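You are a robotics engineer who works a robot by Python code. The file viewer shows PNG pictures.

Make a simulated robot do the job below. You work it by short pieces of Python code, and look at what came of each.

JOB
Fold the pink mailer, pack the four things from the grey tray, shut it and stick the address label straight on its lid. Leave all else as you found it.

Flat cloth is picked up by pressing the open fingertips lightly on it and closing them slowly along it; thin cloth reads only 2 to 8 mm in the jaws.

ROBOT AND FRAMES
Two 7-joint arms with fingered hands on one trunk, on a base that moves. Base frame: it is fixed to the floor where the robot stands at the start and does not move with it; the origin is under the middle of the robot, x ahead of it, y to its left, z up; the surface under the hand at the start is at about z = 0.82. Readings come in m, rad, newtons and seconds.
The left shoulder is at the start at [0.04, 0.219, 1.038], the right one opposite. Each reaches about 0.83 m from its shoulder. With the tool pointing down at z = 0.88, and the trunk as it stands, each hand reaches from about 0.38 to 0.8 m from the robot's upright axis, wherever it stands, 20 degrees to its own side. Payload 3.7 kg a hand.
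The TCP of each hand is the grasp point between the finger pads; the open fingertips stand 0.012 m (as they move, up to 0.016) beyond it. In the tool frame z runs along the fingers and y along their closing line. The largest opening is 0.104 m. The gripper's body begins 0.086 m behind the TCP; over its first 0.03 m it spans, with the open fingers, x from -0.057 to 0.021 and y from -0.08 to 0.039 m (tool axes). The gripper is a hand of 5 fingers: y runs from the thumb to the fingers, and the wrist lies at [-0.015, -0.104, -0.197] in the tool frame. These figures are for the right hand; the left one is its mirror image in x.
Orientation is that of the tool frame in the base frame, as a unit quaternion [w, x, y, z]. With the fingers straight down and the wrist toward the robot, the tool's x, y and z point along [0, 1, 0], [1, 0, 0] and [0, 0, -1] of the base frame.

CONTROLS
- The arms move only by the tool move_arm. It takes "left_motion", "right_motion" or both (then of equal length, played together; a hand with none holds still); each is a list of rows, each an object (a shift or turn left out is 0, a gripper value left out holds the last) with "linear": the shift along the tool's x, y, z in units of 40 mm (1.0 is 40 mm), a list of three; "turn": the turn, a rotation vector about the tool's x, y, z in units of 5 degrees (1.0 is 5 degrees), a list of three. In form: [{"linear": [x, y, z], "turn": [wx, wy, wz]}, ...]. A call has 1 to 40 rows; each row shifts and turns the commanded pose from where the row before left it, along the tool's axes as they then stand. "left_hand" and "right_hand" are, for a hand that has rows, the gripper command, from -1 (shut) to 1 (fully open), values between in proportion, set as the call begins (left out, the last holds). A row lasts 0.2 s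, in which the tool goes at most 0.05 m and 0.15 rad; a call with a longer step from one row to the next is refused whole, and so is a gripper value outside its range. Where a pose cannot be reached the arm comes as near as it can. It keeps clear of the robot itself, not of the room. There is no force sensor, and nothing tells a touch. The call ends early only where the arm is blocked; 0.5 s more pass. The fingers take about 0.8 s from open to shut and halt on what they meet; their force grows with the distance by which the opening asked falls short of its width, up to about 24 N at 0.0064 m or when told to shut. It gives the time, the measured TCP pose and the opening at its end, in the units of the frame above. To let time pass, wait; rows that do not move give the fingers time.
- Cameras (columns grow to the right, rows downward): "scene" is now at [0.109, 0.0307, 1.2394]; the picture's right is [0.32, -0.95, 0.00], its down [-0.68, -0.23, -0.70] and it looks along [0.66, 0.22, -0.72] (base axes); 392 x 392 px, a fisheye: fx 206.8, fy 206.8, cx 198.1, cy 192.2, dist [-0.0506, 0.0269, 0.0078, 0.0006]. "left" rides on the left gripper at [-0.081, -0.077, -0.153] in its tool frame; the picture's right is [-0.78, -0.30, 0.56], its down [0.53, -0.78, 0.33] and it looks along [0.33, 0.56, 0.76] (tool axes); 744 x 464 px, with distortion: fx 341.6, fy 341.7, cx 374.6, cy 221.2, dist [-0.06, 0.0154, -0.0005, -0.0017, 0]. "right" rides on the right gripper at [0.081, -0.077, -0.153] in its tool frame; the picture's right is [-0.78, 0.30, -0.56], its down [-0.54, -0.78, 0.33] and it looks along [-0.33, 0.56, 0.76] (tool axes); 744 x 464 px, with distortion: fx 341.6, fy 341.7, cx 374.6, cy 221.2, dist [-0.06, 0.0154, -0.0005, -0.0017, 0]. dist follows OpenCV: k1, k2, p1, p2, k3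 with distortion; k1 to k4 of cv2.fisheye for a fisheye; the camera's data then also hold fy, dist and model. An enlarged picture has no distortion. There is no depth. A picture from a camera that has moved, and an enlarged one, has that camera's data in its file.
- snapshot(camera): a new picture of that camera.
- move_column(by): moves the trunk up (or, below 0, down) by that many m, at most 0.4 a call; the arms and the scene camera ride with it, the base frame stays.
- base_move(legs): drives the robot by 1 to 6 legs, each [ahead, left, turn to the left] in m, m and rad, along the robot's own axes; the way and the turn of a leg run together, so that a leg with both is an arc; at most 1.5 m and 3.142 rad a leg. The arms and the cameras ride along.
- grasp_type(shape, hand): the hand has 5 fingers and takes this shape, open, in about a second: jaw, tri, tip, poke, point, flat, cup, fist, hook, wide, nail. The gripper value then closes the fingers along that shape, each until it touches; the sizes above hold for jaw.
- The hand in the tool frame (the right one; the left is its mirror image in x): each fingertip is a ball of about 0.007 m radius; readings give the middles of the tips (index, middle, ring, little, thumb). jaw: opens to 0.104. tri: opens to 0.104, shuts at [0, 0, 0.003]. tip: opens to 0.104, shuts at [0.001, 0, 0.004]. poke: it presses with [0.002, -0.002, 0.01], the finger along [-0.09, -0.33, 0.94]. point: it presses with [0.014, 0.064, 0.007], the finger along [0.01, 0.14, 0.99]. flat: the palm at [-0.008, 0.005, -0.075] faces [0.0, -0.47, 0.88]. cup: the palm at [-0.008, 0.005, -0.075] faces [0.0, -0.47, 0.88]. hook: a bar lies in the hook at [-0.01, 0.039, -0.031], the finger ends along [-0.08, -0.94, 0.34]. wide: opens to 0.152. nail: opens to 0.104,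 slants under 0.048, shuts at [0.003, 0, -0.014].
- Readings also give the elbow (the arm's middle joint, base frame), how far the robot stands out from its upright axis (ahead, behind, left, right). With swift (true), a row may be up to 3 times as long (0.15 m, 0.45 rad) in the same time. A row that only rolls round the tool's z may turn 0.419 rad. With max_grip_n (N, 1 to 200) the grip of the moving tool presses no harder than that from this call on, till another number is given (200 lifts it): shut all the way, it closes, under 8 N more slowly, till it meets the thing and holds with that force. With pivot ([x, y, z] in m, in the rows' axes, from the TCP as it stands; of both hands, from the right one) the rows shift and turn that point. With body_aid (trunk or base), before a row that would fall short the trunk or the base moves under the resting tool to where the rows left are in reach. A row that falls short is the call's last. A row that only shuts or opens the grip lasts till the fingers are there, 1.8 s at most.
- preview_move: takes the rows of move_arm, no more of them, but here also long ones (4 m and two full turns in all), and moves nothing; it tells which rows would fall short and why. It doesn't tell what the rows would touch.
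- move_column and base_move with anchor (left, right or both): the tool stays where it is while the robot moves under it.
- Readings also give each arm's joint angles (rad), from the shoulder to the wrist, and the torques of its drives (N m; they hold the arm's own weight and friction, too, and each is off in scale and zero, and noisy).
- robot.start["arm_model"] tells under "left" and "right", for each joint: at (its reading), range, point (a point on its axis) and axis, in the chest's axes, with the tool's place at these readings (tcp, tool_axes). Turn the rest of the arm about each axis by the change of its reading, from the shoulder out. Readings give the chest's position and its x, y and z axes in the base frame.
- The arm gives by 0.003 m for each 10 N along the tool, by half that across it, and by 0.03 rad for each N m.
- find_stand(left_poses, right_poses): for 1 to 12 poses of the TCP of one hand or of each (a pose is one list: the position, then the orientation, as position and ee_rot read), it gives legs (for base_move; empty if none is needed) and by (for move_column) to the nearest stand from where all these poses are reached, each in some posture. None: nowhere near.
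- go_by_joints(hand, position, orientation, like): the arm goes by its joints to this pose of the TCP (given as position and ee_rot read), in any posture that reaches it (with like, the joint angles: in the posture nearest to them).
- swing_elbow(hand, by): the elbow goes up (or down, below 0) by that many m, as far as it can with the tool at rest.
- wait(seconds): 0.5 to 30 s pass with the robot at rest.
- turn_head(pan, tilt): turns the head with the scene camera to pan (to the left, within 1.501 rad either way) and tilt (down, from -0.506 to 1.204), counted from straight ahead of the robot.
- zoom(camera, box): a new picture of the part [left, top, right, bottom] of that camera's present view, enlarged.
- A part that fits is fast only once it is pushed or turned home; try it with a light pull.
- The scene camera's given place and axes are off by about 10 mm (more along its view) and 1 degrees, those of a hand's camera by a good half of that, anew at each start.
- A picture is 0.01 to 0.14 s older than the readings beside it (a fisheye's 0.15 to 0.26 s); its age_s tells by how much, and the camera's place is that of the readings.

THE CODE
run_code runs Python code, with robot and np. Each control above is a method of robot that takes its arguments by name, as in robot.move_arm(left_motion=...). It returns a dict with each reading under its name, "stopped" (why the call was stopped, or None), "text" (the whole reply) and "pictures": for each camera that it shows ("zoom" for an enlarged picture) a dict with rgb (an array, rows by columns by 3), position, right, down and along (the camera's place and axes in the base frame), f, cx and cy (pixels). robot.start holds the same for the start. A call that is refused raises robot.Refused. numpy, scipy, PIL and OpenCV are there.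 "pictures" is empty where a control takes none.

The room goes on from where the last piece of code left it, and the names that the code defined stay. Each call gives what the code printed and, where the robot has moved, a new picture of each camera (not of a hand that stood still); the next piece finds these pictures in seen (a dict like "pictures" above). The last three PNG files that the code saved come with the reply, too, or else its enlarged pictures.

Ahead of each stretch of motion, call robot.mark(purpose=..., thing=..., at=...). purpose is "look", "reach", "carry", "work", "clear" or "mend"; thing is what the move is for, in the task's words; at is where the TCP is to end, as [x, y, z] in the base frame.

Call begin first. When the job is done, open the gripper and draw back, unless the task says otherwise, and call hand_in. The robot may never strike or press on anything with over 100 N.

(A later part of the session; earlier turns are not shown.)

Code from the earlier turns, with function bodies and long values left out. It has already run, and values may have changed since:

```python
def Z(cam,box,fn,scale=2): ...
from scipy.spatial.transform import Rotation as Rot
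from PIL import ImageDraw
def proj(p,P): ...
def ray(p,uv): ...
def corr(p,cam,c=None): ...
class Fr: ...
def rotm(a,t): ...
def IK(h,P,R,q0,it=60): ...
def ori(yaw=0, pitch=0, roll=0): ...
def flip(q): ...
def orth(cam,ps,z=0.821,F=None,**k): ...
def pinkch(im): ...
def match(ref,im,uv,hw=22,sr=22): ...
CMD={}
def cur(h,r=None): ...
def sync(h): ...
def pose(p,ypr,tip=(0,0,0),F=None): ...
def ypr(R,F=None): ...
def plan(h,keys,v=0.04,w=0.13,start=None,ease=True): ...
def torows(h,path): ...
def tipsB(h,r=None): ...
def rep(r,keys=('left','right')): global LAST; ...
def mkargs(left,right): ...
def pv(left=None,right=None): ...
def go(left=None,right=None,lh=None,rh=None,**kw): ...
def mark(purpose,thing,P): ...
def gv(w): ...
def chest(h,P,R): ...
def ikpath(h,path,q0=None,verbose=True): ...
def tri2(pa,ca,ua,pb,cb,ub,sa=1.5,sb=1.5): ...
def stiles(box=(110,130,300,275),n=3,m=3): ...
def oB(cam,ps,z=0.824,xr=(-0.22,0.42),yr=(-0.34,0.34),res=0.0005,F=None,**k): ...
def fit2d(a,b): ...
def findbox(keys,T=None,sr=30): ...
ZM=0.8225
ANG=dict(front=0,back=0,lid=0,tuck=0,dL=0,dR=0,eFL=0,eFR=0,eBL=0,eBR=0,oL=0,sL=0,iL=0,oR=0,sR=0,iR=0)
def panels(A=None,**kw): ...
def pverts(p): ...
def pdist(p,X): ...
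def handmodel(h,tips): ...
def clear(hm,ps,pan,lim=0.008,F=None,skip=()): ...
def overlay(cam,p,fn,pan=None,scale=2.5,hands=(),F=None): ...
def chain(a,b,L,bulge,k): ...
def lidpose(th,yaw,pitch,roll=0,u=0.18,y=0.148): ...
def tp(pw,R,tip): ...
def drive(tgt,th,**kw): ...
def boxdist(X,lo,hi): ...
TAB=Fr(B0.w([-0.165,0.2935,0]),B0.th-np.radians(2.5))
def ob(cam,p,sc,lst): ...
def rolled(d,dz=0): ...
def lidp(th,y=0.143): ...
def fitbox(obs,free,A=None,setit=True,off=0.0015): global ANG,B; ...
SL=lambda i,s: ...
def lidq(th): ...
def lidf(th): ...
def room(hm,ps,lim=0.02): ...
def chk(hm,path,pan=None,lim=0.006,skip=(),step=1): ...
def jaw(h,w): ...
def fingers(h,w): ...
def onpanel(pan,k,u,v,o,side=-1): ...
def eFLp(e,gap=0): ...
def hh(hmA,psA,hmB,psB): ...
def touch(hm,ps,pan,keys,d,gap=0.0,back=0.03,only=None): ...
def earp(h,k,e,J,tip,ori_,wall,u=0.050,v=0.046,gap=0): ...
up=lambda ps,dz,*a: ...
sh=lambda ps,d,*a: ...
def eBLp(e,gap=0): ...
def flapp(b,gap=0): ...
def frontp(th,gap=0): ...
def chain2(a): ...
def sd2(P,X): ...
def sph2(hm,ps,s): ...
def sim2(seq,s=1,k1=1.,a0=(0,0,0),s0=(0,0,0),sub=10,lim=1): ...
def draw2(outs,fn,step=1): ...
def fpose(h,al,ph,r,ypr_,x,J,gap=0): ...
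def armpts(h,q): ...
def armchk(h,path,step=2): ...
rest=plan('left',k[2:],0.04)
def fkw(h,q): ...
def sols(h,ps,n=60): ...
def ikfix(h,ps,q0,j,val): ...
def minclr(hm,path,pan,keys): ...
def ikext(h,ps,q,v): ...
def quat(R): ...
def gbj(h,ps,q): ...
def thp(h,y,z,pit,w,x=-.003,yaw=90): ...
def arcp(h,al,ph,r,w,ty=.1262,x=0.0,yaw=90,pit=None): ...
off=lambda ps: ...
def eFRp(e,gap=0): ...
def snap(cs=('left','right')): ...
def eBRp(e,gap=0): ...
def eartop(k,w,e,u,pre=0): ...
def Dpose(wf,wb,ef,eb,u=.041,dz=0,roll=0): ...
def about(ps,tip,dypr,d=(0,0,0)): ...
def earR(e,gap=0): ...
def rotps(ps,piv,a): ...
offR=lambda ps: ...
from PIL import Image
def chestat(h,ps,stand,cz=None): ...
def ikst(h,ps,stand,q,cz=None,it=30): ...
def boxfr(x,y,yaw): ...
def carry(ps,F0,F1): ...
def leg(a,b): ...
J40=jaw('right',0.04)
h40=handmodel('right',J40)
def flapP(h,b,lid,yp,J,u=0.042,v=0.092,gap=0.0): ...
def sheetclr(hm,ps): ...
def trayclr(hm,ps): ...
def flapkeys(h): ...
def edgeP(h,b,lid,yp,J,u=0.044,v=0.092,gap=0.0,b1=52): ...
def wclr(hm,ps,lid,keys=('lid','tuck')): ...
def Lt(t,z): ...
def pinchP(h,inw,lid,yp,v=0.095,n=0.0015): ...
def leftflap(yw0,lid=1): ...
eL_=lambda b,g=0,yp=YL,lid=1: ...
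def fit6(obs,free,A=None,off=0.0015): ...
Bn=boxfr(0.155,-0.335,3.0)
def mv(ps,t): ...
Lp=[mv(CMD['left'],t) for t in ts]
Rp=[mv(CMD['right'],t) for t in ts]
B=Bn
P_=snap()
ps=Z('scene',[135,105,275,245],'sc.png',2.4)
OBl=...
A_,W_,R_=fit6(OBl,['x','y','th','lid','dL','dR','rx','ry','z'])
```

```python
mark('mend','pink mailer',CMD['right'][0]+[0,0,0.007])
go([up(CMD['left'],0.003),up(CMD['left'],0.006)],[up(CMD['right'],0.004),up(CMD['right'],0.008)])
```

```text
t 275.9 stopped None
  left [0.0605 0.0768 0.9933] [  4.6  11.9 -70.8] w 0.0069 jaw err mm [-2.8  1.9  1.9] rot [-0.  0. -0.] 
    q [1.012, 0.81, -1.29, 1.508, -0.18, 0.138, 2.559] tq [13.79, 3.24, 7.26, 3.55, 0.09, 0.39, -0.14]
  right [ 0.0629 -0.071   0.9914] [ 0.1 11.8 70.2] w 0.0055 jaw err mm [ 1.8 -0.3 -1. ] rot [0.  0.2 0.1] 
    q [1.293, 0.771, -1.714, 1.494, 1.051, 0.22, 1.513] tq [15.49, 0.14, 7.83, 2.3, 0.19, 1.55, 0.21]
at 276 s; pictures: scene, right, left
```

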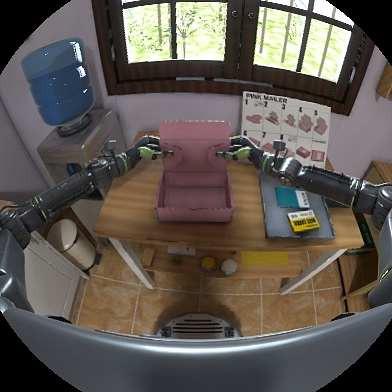

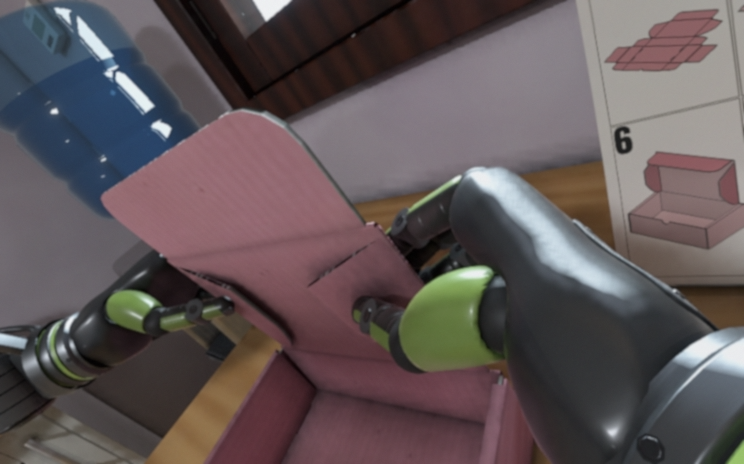

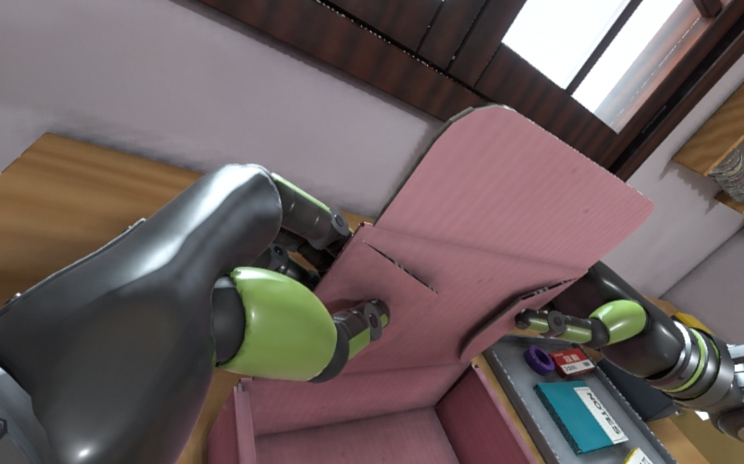

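```python
P_=snap();ps=Z('scene',[135,105,275,245],'sc.png',2.4)
overlay('left',P_['left'],'ovl.png',scale=2);overlay('right',P_['right'],'ovr.png',scale=2)
```

```text
at 276 s; pictures: sc.png, ovl.png, ovr.png
```

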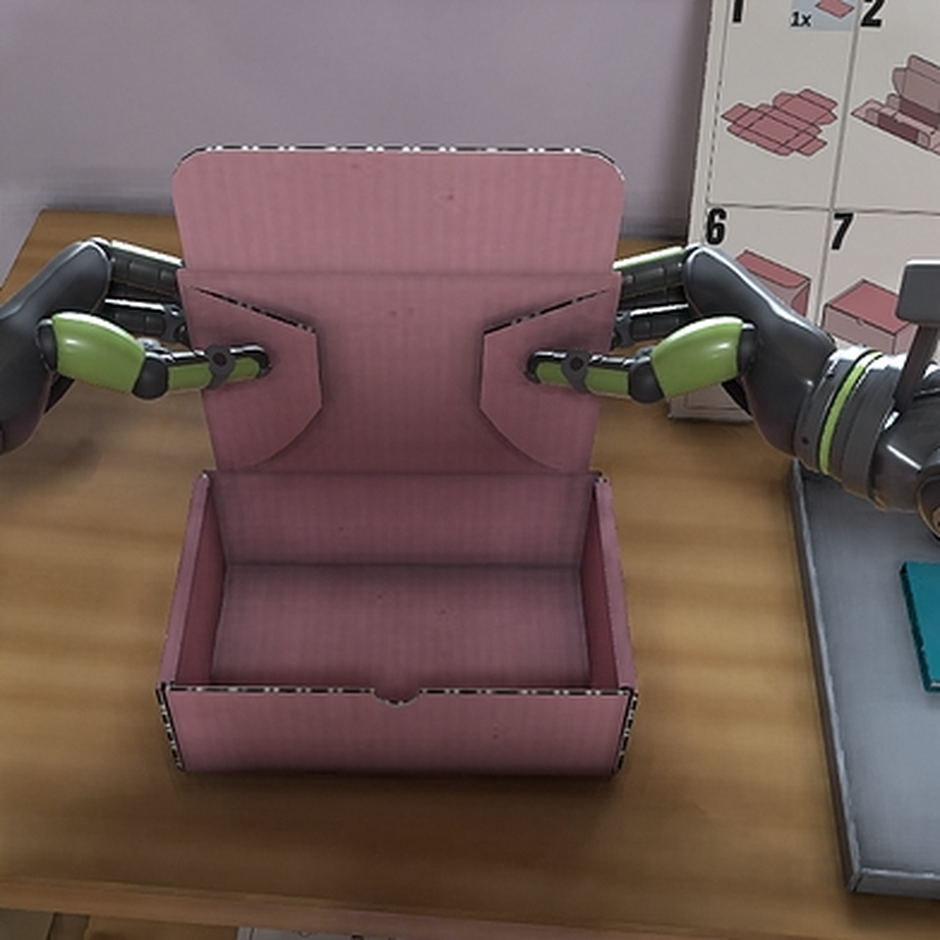

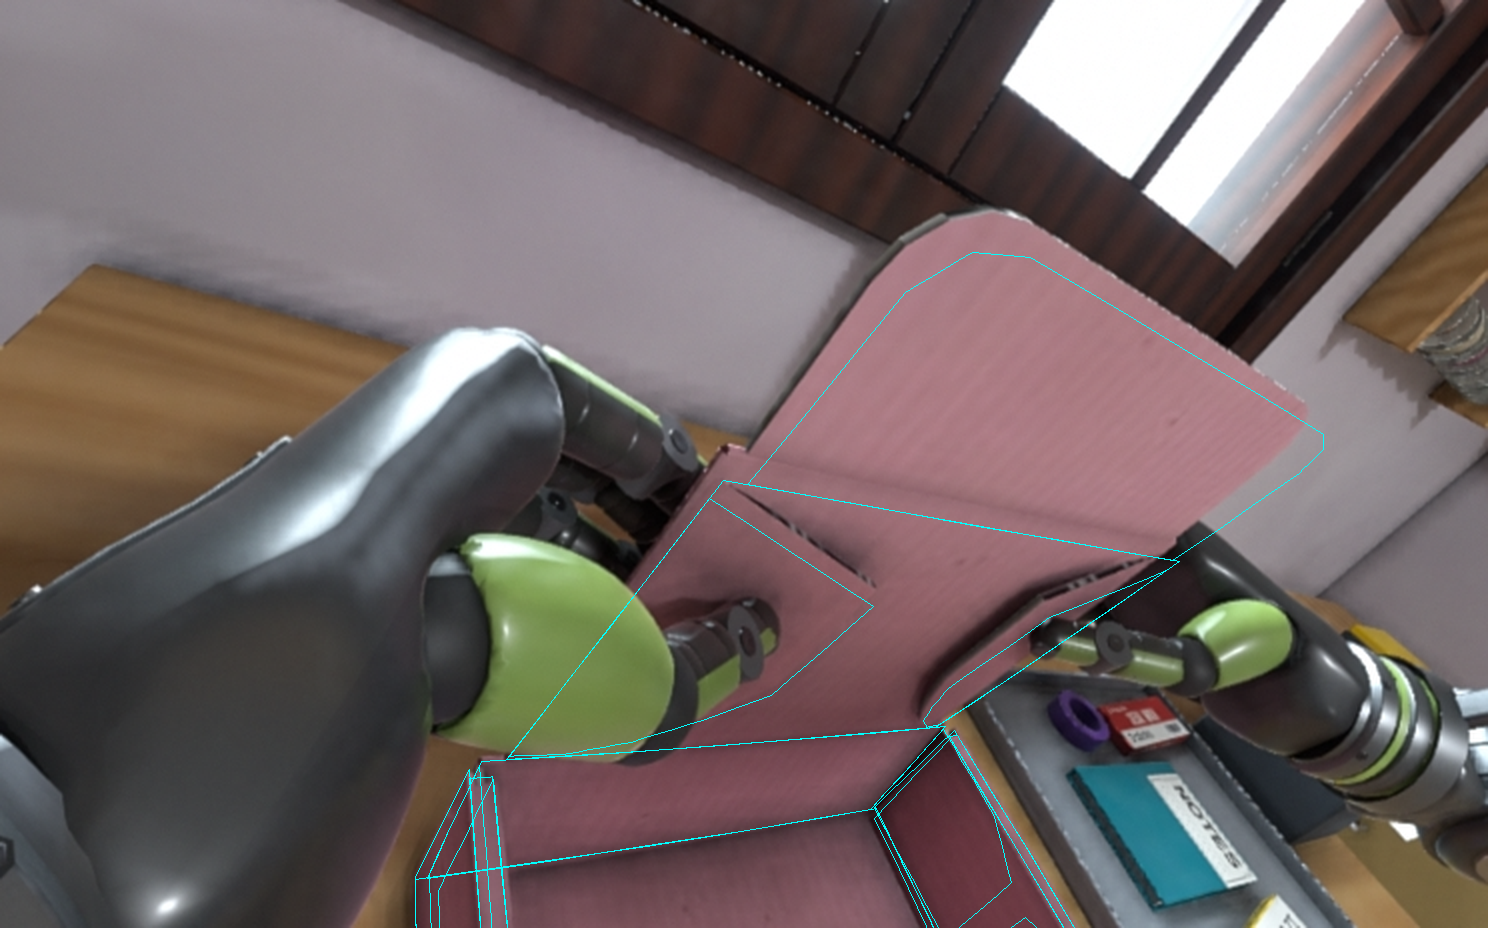

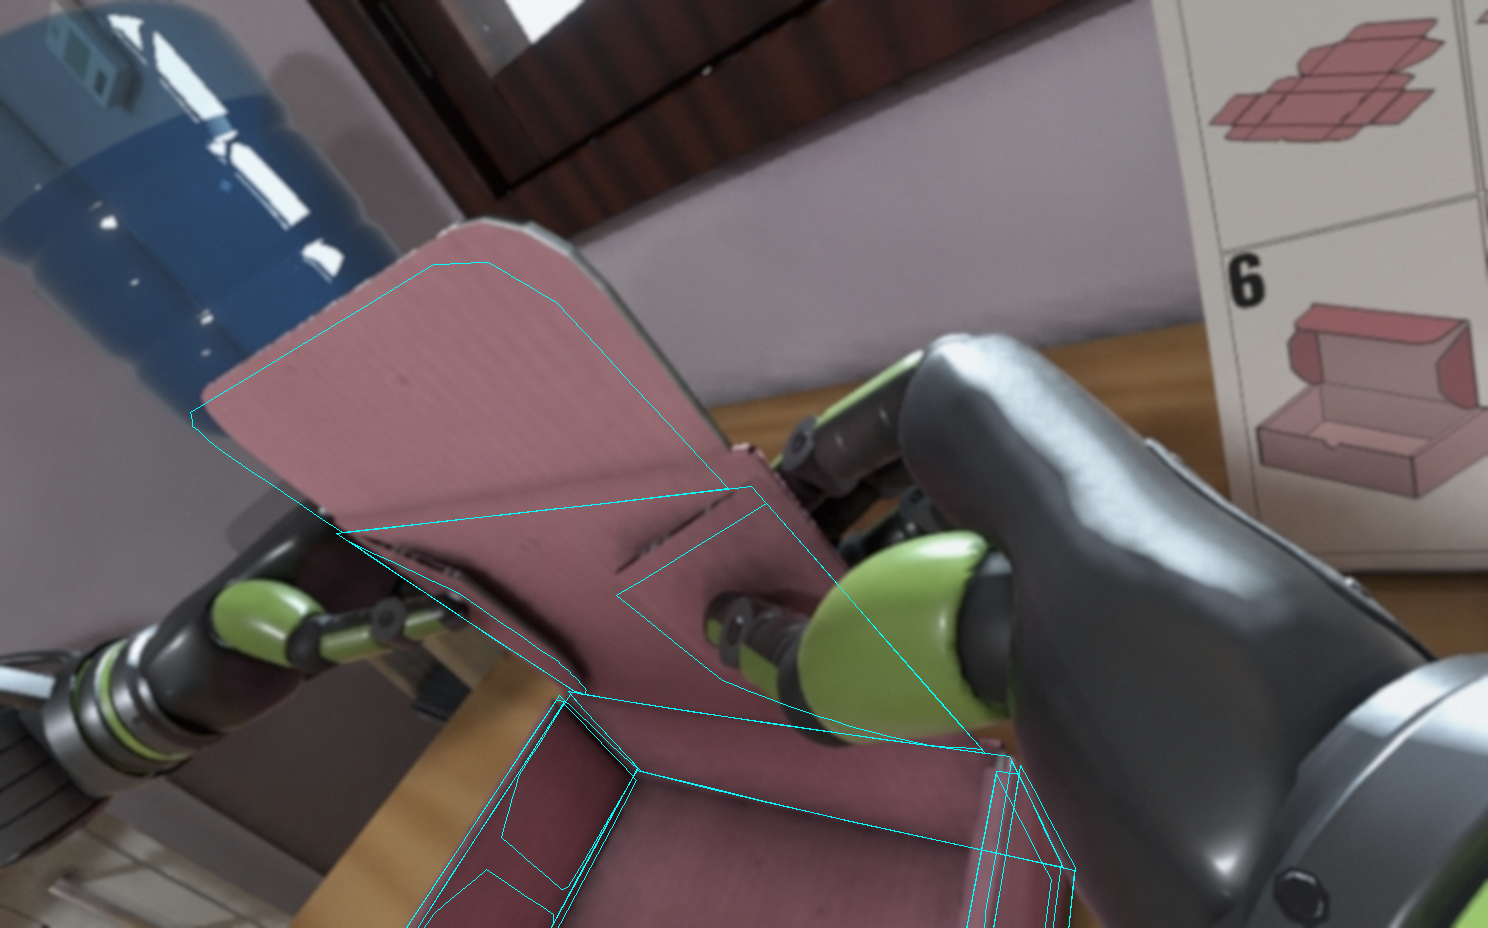

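```python
OBl=ob('left',P_['left'],2,[((730,449),'lid',(.143,.105,0)),((875,585),'dL',(.063,.115,0)),((872,812),'floor',(.073,-.1085))])+ob('right',P_['right'],2,[((748,450),'lid',(.143,-.105,0)),((618,571),'dR',(.063,.115,0)),((634,778),'floor',(.073,.1085))])+ob('scene',ps,2.4,[((315,331),'dL',(.063,.115,0)),((486,334),'dR',(.063,.115,0)),((181,271),'lid',(.143,.105,0)),((621,275),'lid',(.143,-.105,0)),((167,688),'front',(.072,.113,0)),((628,692),'front',(.072,-.113,0)),((184,770),'front',(0,.115,-.0015)),((614,774),'front',(0,-.115,-.0015))])
A_,W_,R_=fit6(OBl,['x','y','th','lid','dL','dR','rx','ry','z'])
for nm,X in[('back edge',[.0755,0,ZM-.0015]),('front edge',[-.0755,0,ZM-.0015]),('hinge',panels(A_)['lid'][0])]: print(nm,B.l(W_(np.array(X))))
pTray=Z('scene',[255,160,345,250],'tray.png',2.5)
pTL=Z('left',[500,320,680,464],'trayL.png',2)
```

```text
{'x': -3.2, 'y': 0.9, 'th': 0.8, 'lid': 8.8, 'dL': 171.6, 'dR': 172.2, 'rx': 0.1, 'ry': 0.1, 'z': 3.4} res [1.8 0.4 1.3 0.2 1.5 0.4 0.1 2.4 0.5 2.2 0.8 1.9 1.2 1.7]
back edge [0.0723 0.0019 0.8242]
front edge [-0.0787 -0.0001  0.8246]
hinge [0.0747 0.0019 0.8976]
at 276 s; pictures: tray.png, trayL.png
```

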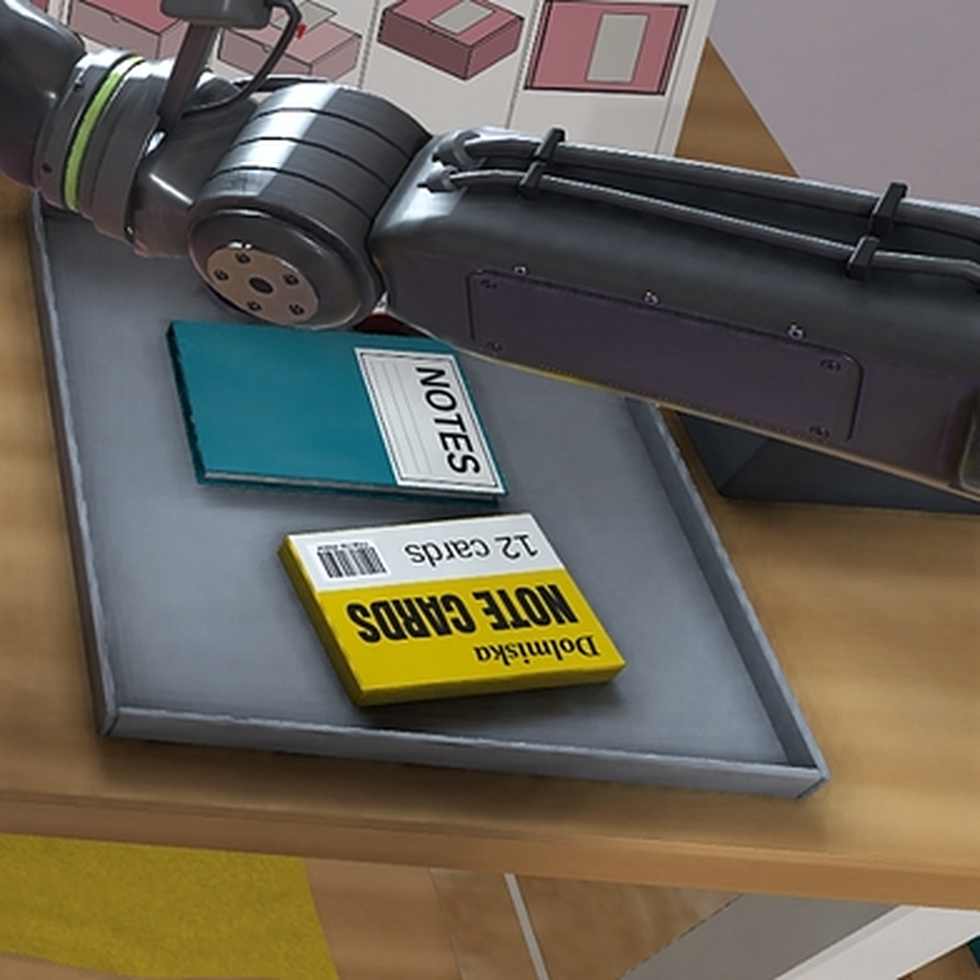

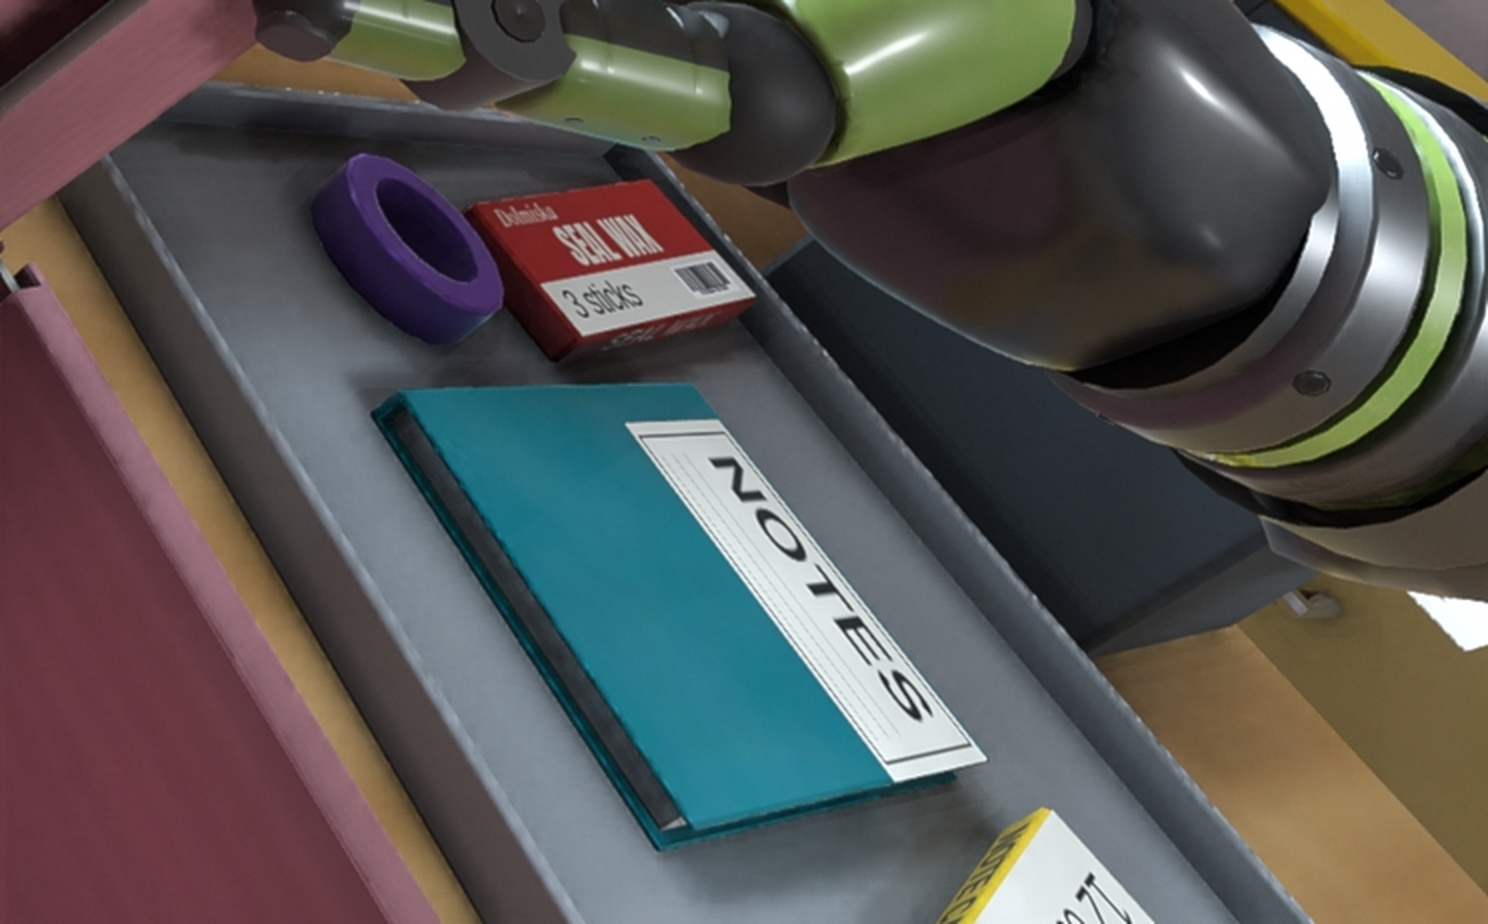

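```python
def tri2(obs):
    A=np.zeros((3,3));b=np.zeros(3);L=[]
    for cam,p,sc,uv in obs:
        pc=corr(p,cam);d=ray(pc,np.array(uv)/sc-.5);M=np.eye(3)-np.outer(d,d);A+=M;b+=M@pc['position'];L.append((M,pc['position']))
    X=np.linalg.solve(A,b);return X,max(np.linalg.norm(M@(X-o)) for M,o in L)
def oz(cam,p,sc,uv,z):
    pc=corr(p,cam);d=ray(pc,np.array(uv)/sc-.5);return pc['position']+d*(z-pc['position'][2])/d[2]
for nm,a,b in[('nbBL',(173,322),(403,391)),('nbFL',(204,473),(694,828)),('nbFR',(507,493),(987,762)),('nbBR',(452,341),(694,385)),('cdBL',(287,535),(1045,808)),('wxBL',(337,258),(477,205)),('wxBR',(552,255),(652,181)),('wxFR',(587,312),(756,297)),('wxFL',(361,315),(582,335)),('tape',(259,259),(425,230)),('nbFLbot',(201,484),(661,850)),('wxFLbot',(356,330),(556,360))]:
    X,e=tri2([('scene',pTray,2.5,a),('left',pTL,2,b)]);print(nm,np.round(TAB.l(X),4),round(e*1000,1))
for nm,a in[('cdBL',(287,535)),('cdBR',(531,514)),('cdFR',(626,660)),('cdFL',(362,692))]: print(nm,np.round(TAB.l(oz('scene',pTray,2.5,a,0.838)),4))
for nm,a in[('trFL',(105,708)),('trFR',(830,775))]: print(nm,np.round(TAB.l(oz('scene',pTray,2.5,a,0.84)),4))
```

```text
nbBL [ 0.2403 -0.6298  0.8372] 0.5
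nbFL [ 0.1514 -0.6276  0.8361] 0.7
nbFR [ 0.1487 -0.7556  0.8369] 0.6
nbBR [ 0.2375 -0.7585  0.8374] 0.1
cdBL [ 0.1173 -0.6488  0.8724] 20.0
wxBL [ 0.2882 -0.7174  0.8391] 0.4
wxBR [ 0.298  -0.8237  0.8393] 0.2
wxFR [ 0.2607 -0.8279  0.8386] 0.1
wxFL [ 0.2508 -0.7196  0.8387] 0.6
tape [ 0.2782 -0.6756  0.844 ] 0.4
nbFLbot [ 0.1518 -0.629   0.8268] 0.1
wxFLbot [ 0.2507 -0.7213  0.828 ] 0.4
cdBL [ 0.1186 -0.6549  0.838 ]
cdBR [ 0.1379 -0.762   0.838 ]
cdFR [ 0.0679 -0.776   0.838 ]
cdFL [ 0.0452 -0.6671  0.838 ]
trFL [ 0.0291 -0.5646  0.84  ]
trFR [ 0.022 -0.833  0.84 ]
at 276 s; pictures: none, as the robot has not moved
```

```python
mark('carry','pink mailer',CMD['right'][0]-[0,0,0.003])
go([up(CMD['left'],-0.003)],[up(CMD['right'],-0.003)])
B=Fr(B.w([-0.0032,0.0009,0]),B.th+np.radians(0.8));ANG.update(lid=8.8,dL=171.6,dR=92)
IT=dict(nb=dict(c=(0.1945,-0.6929),yaw=-1.3,w=0.0888,l=0.1283,top=0.837),cd=dict(c=(0.0924,-0.715),yaw=11,w=0.073,l=0.110,top=0.838),wx=dict(c=(0.2744,-0.7722),yaw=5.2,w=0.0375,l=0.108,top=0.839),tp=dict(c=(0.2782,-0.6756),yaw=0,w=0.043,l=0.043,top=0.843))
ZT=0.8245
def itemclr(hm,ps,skip=(),lim=0.012):
    X=TAB.l(ps[0]+hm[0]@ps[1].T);s=''
    for k,it in IT.items():
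        if k in skip: continue
        Y=(X-[*it['c'],0])@Rot.from_euler('z',it['yaw'],degrees=True).as_matrix()
        if k=='tp': d=np.hypot(np.clip(np.hypot(Y[:,0],Y[:,1])-it['w']/2,0,9),np.clip(Y[:,2]-it['top'],0,9))-hm[1]
        else: d=boxdist(Y,np.array([-it['w']/2,-it['l']/2,.8]),np.array([it['w']/2,it['l']/2,it['top']]))-hm[1]
        if d.min()<lim: s+=' %s/%s:%.1f'%(hm[2][d.argmin()],k,d.min()*1000)
    for nm,lo,hi in[('floor',[.025,-.835,.8],[.335,-.565,ZT]),('rimF',[.02,-.835,.8],[.029,-.565,.841]),('rimB',[.33,-.835,.8],[.34,-.565,.841]),('rimR',[.02,-.842,.8],[.34,-.832,.841]),('rimL',[.02,-.57,.8],[.34,-.56,.841]),('disp',[.14,-.98,.8],[.28,-.855,.9])]:
        d=boxdist(X,np.array(lo),np.array(hi))-hm[1]
        if d.min()<lim: s+=' %s/%s:%.1f'%(hm[2][d.argmin()],nm,d.min()*1000)
    return s
J56=jaw('right',0.056);h56=handmodel('right',J56)
for yw in(35,45,55):
    k=pose([*IT['tp']['c'],0.838],(yw,0,0),(-0.002,0,0),F=TAB);print(yw,itemclr(h56,k),round(sheetclr(h56,k),3))
```

```text
t 276.6 stopped None
  left [0.0605 0.0769 0.9924] [  4.3  12.1 -70.8] w 0.0061 jaw err mm [-2.7  2.   4. ] rot [-0.  -0.2 -0.3] 
    q [1.004, 0.806, -1.283, 1.501, -0.182, 0.145, 2.552] tq [12.47, 2.86, 5.96, 2.56, -0.01, 0.2, -0.19]
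  right [ 0.0621 -0.0703  0.9896] [ 0.1 11.9 70.3] w 0.0065 jaw err mm [1.1 0.4 0.2] rot [0.1 0.1 0.2] 
    q [1.29, 0.768, -1.716, 1.485, 1.047, 0.227, 1.515] tq [14.09, -0.38, 6.87, 2.0, 0.0, 0.98, 0.1]
35  thumb/nb:0.2 index/tp:7.4 middle/floor:1.5 ring/rimB:-1.3 0.04
45  thumb/nb:4.1 thumb/wx:11.6 index/tp:7.4 middle/floor:1.5 ring/rimB:-0.4 0.038
55  thumb/nb:9.0 thumb/wx:6.7 index/tp:7.4 middle/floor:1.5 little/rimB:1.6 0.038
at 277 s; pictures: scene
```

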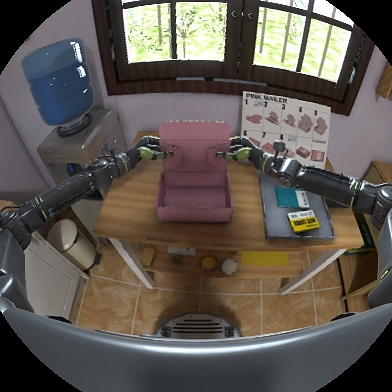

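```python
for nm,a in[('trBL',(33,196)),('trBR',(568,231)),('trBLin',(46,201)),('trBRfloor',(552,255))]: print(nm,np.round(TAB.l(oz('scene',pTray,2.5,a,0.84)),4))
for nm,a in[('tpL',(213,262)),('tpR',(311,270)),('tpB',(252,232)),('tpF',(268,292))]: print(nm,np.round(TAB.l(oz('scene',pTray,2.5,a,0.842)),4))
for nm,a in[('tp',(360,154)),('tp',(503,290)),('tp',(470,312)),('tp',(346,180))]: print(nm,np.round(TAB.l(oz('left',pTL,2,a,0.842)),4))
ps=Z('scene',[135,105,275,245],'sc.png',2.4)
c0=CMD['right'];l0=ANG['lid']
rel=[c0,pinchP('right',0.018,l0,(-2,11,70),n=0.012),flapP('right',105,l0-4,(-2,10,70),J40,u=0.043,v=0.095),flapP('right',78,l0-4,(0,9,68),J40,u=0.045,v=0.097)]
for k,b in zip(rel,(140,130,105,92)): print(np.round(B.l(k[0]),3),clear(h40,k,panels(dR=b),0.012))
preT=pose([0.268,-0.682,0.895],(52,0,0),F=TAB)
m1=pose([0.07,-0.2,0.985],(14,6,52));m2=pose([0.255,-0.64,0.95],(40,2,14),F=TAB)
pT=rel+plan('right',[m1,m2,preT],start=rel[-1],v=0.04,w=0.13)
print(len(pT));chk(h40,pT[3:],panels(),0.01);print(min(sheetclr(h40,k) for k in pT));q=ikpath('right',pT);print(np.round(q,2));pv(right=pT)
```

```text
trBL [ 0.3196 -0.5729  0.84  ]
trBR [ 0.3155 -0.8371  0.84  ]
trBLin [ 0.3164 -0.5791  0.84  ]
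trBRfloor [ 0.2974 -0.8232  0.84  ]
tpL [ 0.277  -0.6541  0.842 ]
tpR [ 0.2753 -0.7006  0.842 ]
tpB [ 0.2998 -0.6777  0.842 ]
tpF [ 0.2585 -0.6764  0.842 ]
tp [ 0.3012 -0.6751  0.842 ]
tp [ 0.2623 -0.6935  0.842 ]
tp [ 0.2567 -0.6717  0.842 ]
tp [ 0.2932 -0.6601  0.842 ]
[ 0.063 -0.073  0.989] thumb/dR:-7 thumbM/dR:9
[ 0.056 -0.09   0.989] thumb/dR:2 index/lid:6 middle/lid:7 ring/lid:9 ring/dR:10
[ 0.058 -0.106  0.994] thumb/dR:-2 index/lid:9 index/dR:9 middle/lid:10 middle/dR:10
[ 0.06  -0.126  0.996] thumb/dR:10
16
0.06536619624252038
right 0.90(j3) 0.93(j3) 0.85(j3) 0.69(j3) 0.60(j3) 0.48(j3) 0.46(j3) 0.48(j7) 0.46(j7) 0.46(j7) 0.47(j7) 0.50(j7) 0.54(j7) 0.66(j7) 0.80(j7) 0.77(j4)
[ 1.38  0.76 -1.57  0.8  -1.04  0.97  2.14]
every row is in reach
right fingertips at the last pose, as now bent (base frame): [[0.609, 0.113, 0.892], [0.625, 0.107, 0.892], [0.641, 0.101, 0.895], [0.655, 0.096, 0.908], [0.609, 0.095, 0.893]]
at 277 s; pictures: scene, sc.png
```

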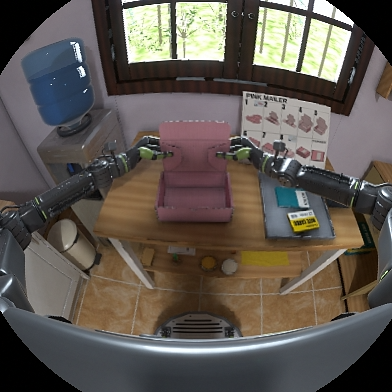

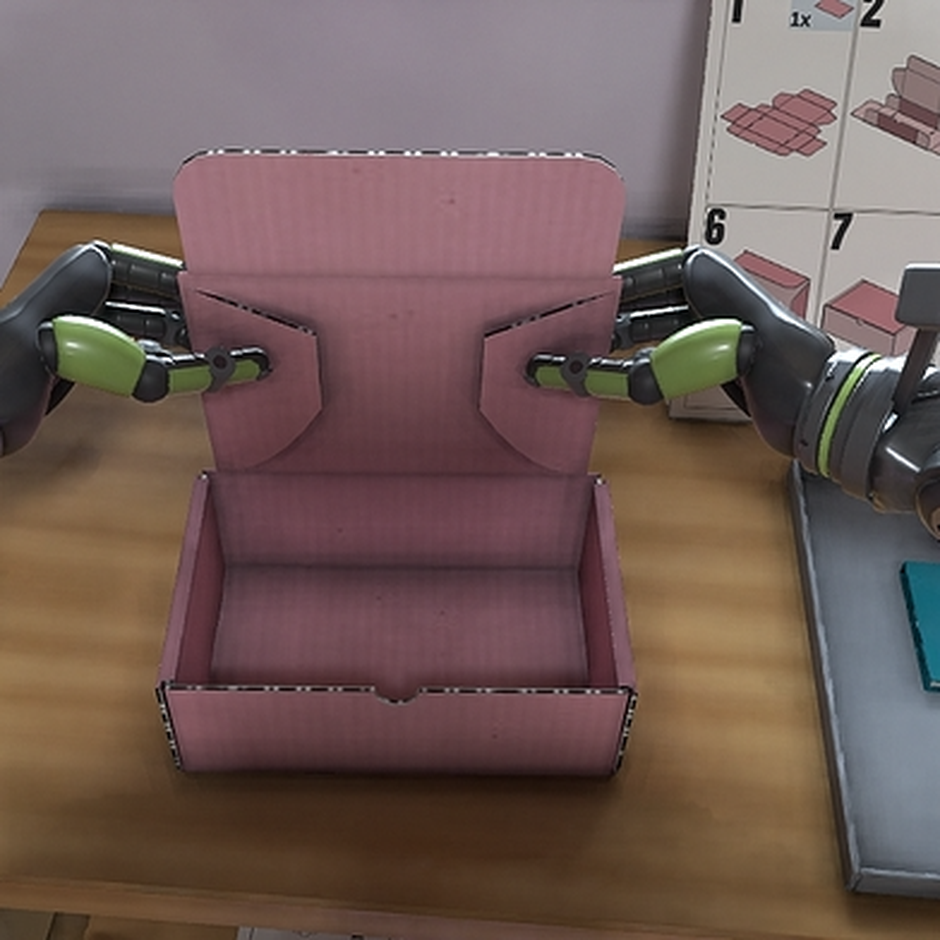

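```python
IT['tp'].update(c=(0.279,-0.677),w=0.045,l=0.045,top=0.842)
def itemclr(hm,ps,skip=(),lim=0.012):
    X=TAB.l(ps[0]+hm[0]@ps[1].T);s=''
    for k,it in IT.items():
        if k in skip: continue
        Y=(X-[*it['c'],0])@Rot.from_euler('z',it['yaw'],degrees=True).as_matrix()
        if k=='tp': d=np.hypot(np.clip(np.hypot(Y[:,0],Y[:,1])-it['w']/2,0,9),np.clip(Y[:,2]-it['top'],0,9))-hm[1]
        else: d=boxdist(Y,np.array([-it['w']/2,-it['l']/2,.8]),np.array([it['w']/2,it['l']/2,it['top']]))-hm[1]
        if d.min()<lim: s+=' %s/%s:%.1f'%(hm[2][d.argmin()],k,d.min()*1000)
    for nm,lo,hi in[('floor',[.025,-.835,.8],[.32,-.565,ZT]),('rimF',[.02,-.835,.8],[.03,-.565,.841]),('rimB',[.314,-.835,.8],[.32,-.565,.841]),('rimR',[.02,-.84,.8],[.32,-.831,.841]),('rimL',[.02,-.575,.8],[.32,-.563,.841]),('disp',[.14,-.98,.8],[.28,-.855,.9])]:
        d=boxdist(X,np.array(lo),np.array(hi))-hm[1]
        if d.min()<lim: s+=' %s/%s:%.1f'%(hm[2][d.argmin()],nm,d.min()*1000)
    return s
J95=jaw('right',0.096);h95=handmodel('right',J95);print(J95)
gN=pose([0.1945,-0.683,0.8375],(-1.3,0,0),F=TAB);print(itemclr(h95,gN))
preN=up(gN,0.045)
m1=pose([0.06,-0.2,0.985],(0,6,52));m2=pose([0.20,-0.635,0.945],(-1,2,16),F=TAB)
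pT=rel+plan('right',[m1,m2,preN],start=rel[-1],v=0.04,w=0.13)
print(len(pT));chk(h95,pT[3:],panels(),0.01);print(min(sheetclr(h95,k) for k in pT));q=ikpath('right',pT);print(np.round(q,2));pv(right=pT)
```

```text
[[ 0.006   0.055   0.0034]
 [-0.011   0.055   0.0043]
 [-0.0279  0.056   0.0003]
 [-0.0429  0.0534 -0.0168]
 [ 0.     -0.056   0.0024]]
 index/nb:1.9 thumb/cd:8.1 ring/wx:1.0 index/tp:-0.1 middle/floor:1.7
15
0.11552627914568836
right 0.90(j3) 0.93(j3) 0.85(j3) 0.69(j3) 0.63(j3) 0.46(j3) 0.28(j3) 0.11(j3) X0.00(j3) X0.00(j3) X0.00(j3) 0.42(j3) 0.78(j3) 0.84(j4) 0.85(j4)
[ 1.26  1.07 -1.52  1.66  0.89 -0.91  0.93]
right hand would fall short: row 10, 11, 12, 13, 14, 15 (row 10: joint 3, 7 at its end (1 is at the shoulder); short by 0.01 m and 0.07 rad; another posture of the arm reaches the last pose; with body_aid the robot looks for a place from which the rows are in reach)
right fingertips at the last pose, as now bent (base frame): [[0.549, 0.086, 0.879], [0.555, 0.07, 0.88], [0.559, 0.053, 0.883], [0.564, 0.039, 0.896], [0.535, 0.075, 0.881]]
at 277 s; pictures: scene
```

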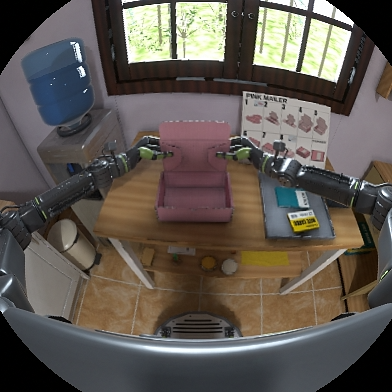

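```python
def pvq(left=None,right=None):
    r=robot.preview_move(**mkargs(left,right));return r['text'].split('\n')[0][:170]
cands={}
for nm,r3,r4,a,b in[('A',(-6,10,68),(-10,8,62),pose([0.05,-0.19,0.985],(-14,4,46)),pose([0.19,-0.63,0.945],(-8,1,15),F=TAB)),
  ('B',(-8,8,66),(-15,5,58),pose([0.045,-0.19,0.98],(-20,0,40)),pose([0.19,-0.63,0.94],(-10,0,12),F=TAB)),
  ('C',(-5,8,66),(-8,5,58),pose([0.04,-0.19,0.975],(-8,0,38)),pose([0.185,-0.63,0.935],(-3,0,10),F=TAB))]:
    rl=[c0,pinchP('right',0.018,l0,(-2,11,70),n=0.012),flapP('right',105,l0-4,r3,J40,u=0.043,v=0.095),flapP('right',78,l0-4,r4,J40,u=0.045,v=0.097)]
    p_=rl+plan('right',[a,b,preN],start=rl[-1],v=0.04,w=0.13);cands[nm]=p_
    print(nm,len(p_))
    try: print(pvq(right=p_))
    except Exception as e: print(e)
    q=ikpath('right',p_);chk(h40,p_[2:],panels(),0.006)
```

```text
A 14
every row is in reach
right 0.90(j3) 0.93(j3) 0.90(j4) 0.82(j4) 0.80(j4) 0.76(j4) 0.73(j4) 0.72(j4) 0.71(j4) 0.70(j4) 0.72(j4) 0.76(j4) 0.82(j4) 0.85(j4)
  row 0 thumb/dR:-7 thumbM/dR:4
B 14
every row is in reach
right 0.90(j3) 0.93(j3) 0.86(j4) 0.75(j4) 0.73(j4) 0.70(j4) 0.69(j4) 0.69(j4) 0.69(j4) 0.69(j4) 0.71(j4) 0.76(j4) 0.82(j4) 0.85(j4)
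  row 0 thumb/dR:-7 thumbM/dR:3
C 14
every row is in reach
right 0.90(j3) 0.93(j3) 0.91(j4) 0.84(j4) 0.82(j4) 0.80(j4) 0.78(j4) 0.77(j4) 0.75(j4) 0.73(j4) 0.73(j4) 0.76(j4) 0.81(j4) 0.85(j4)
  row 0 thumb/dR:-7 thumbM/dR:4
at 277 s; pictures: scene
```

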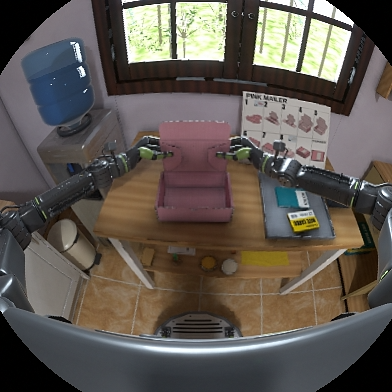

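```python
pT=cands['C']
mark('clear','right dust flap of the mailer',pT[4][0])
go(right=pT[:5],rh=gv(0.04),max_grip_n=200)
mark('reach','notebook',gN[0])
rest=plan('right',[pose([0.04,-0.19,0.975],(-8,0,38)),pose([0.185,-0.63,0.935],(-3,0,10),F=TAB),preN],v=0.04,w=0.13)
go(right=rest,rh=gv(0.096))
```

```text
Traceback (most recent call last):
  File "code229", line 3, in <module>
    go(right=pT[:5],rh=gv(0.04),max_grip_n=200)
    ~~^^^^^^^^^^^^^^^^^^^^^^^^^^^^^^^^^^^^^^^^^
  File "code19", line 56, in go
    r=robot.move_arm(**a,**kw)
Refused: row 4 steps farther than a row can; nothing moved
at 277 s; pictures: scene
```

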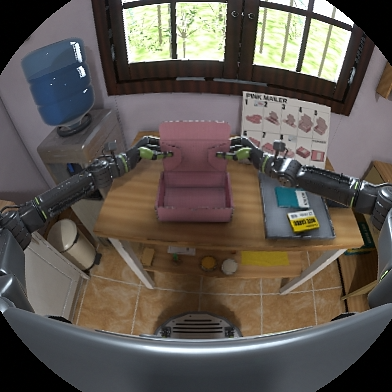

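```python
P_=snap();ps=Z('scene',[135,105,275,245],'sc.png',2.4)
def itemov(cam,p,fn,scale=2,keys=None):
    im=Image.fromarray(p['rgb']).resize((int(p['rgb'].shape[1]*scale),int(p['rgb'].shape[0]*scale)),Image.LANCZOS);d=ImageDraw.Draw(im);pc=corr(p,cam)
    for k,it in IT.items():
        if keys and k not in keys: continue
        if k=='tp': V=np.array([[np.cos(a),np.sin(a),0] for a in np.linspace(0,6.283,25)])*it['w']/2
        else:
            V=np.array([[1,1,0],[1,-1,0],[-1,-1,0],[-1,1,0],[1,1,0]])*[it['w']/2,it['l']/2,0];V=np.vstack([np.linspace(a,b,6) for a,b in zip(V[:-1],V[1:])])
        V=V@Rot.from_euler('z',it['yaw'],degrees=True).as_matrix().T+[*it['c'],it['top']];uv=(proj(pc,TAB.w(V))+.5)*scale;d.line([tuple(x) for x in uv],fill=(255,255,0),width=1)
    im.save(fn)
itemov('right',P_['right'],'ovr.png');overlay('left',P_['left'],'ovl.png',scale=2)
```

```text
at 277 s; pictures: sc.png, ovr.png, ovl.png
```

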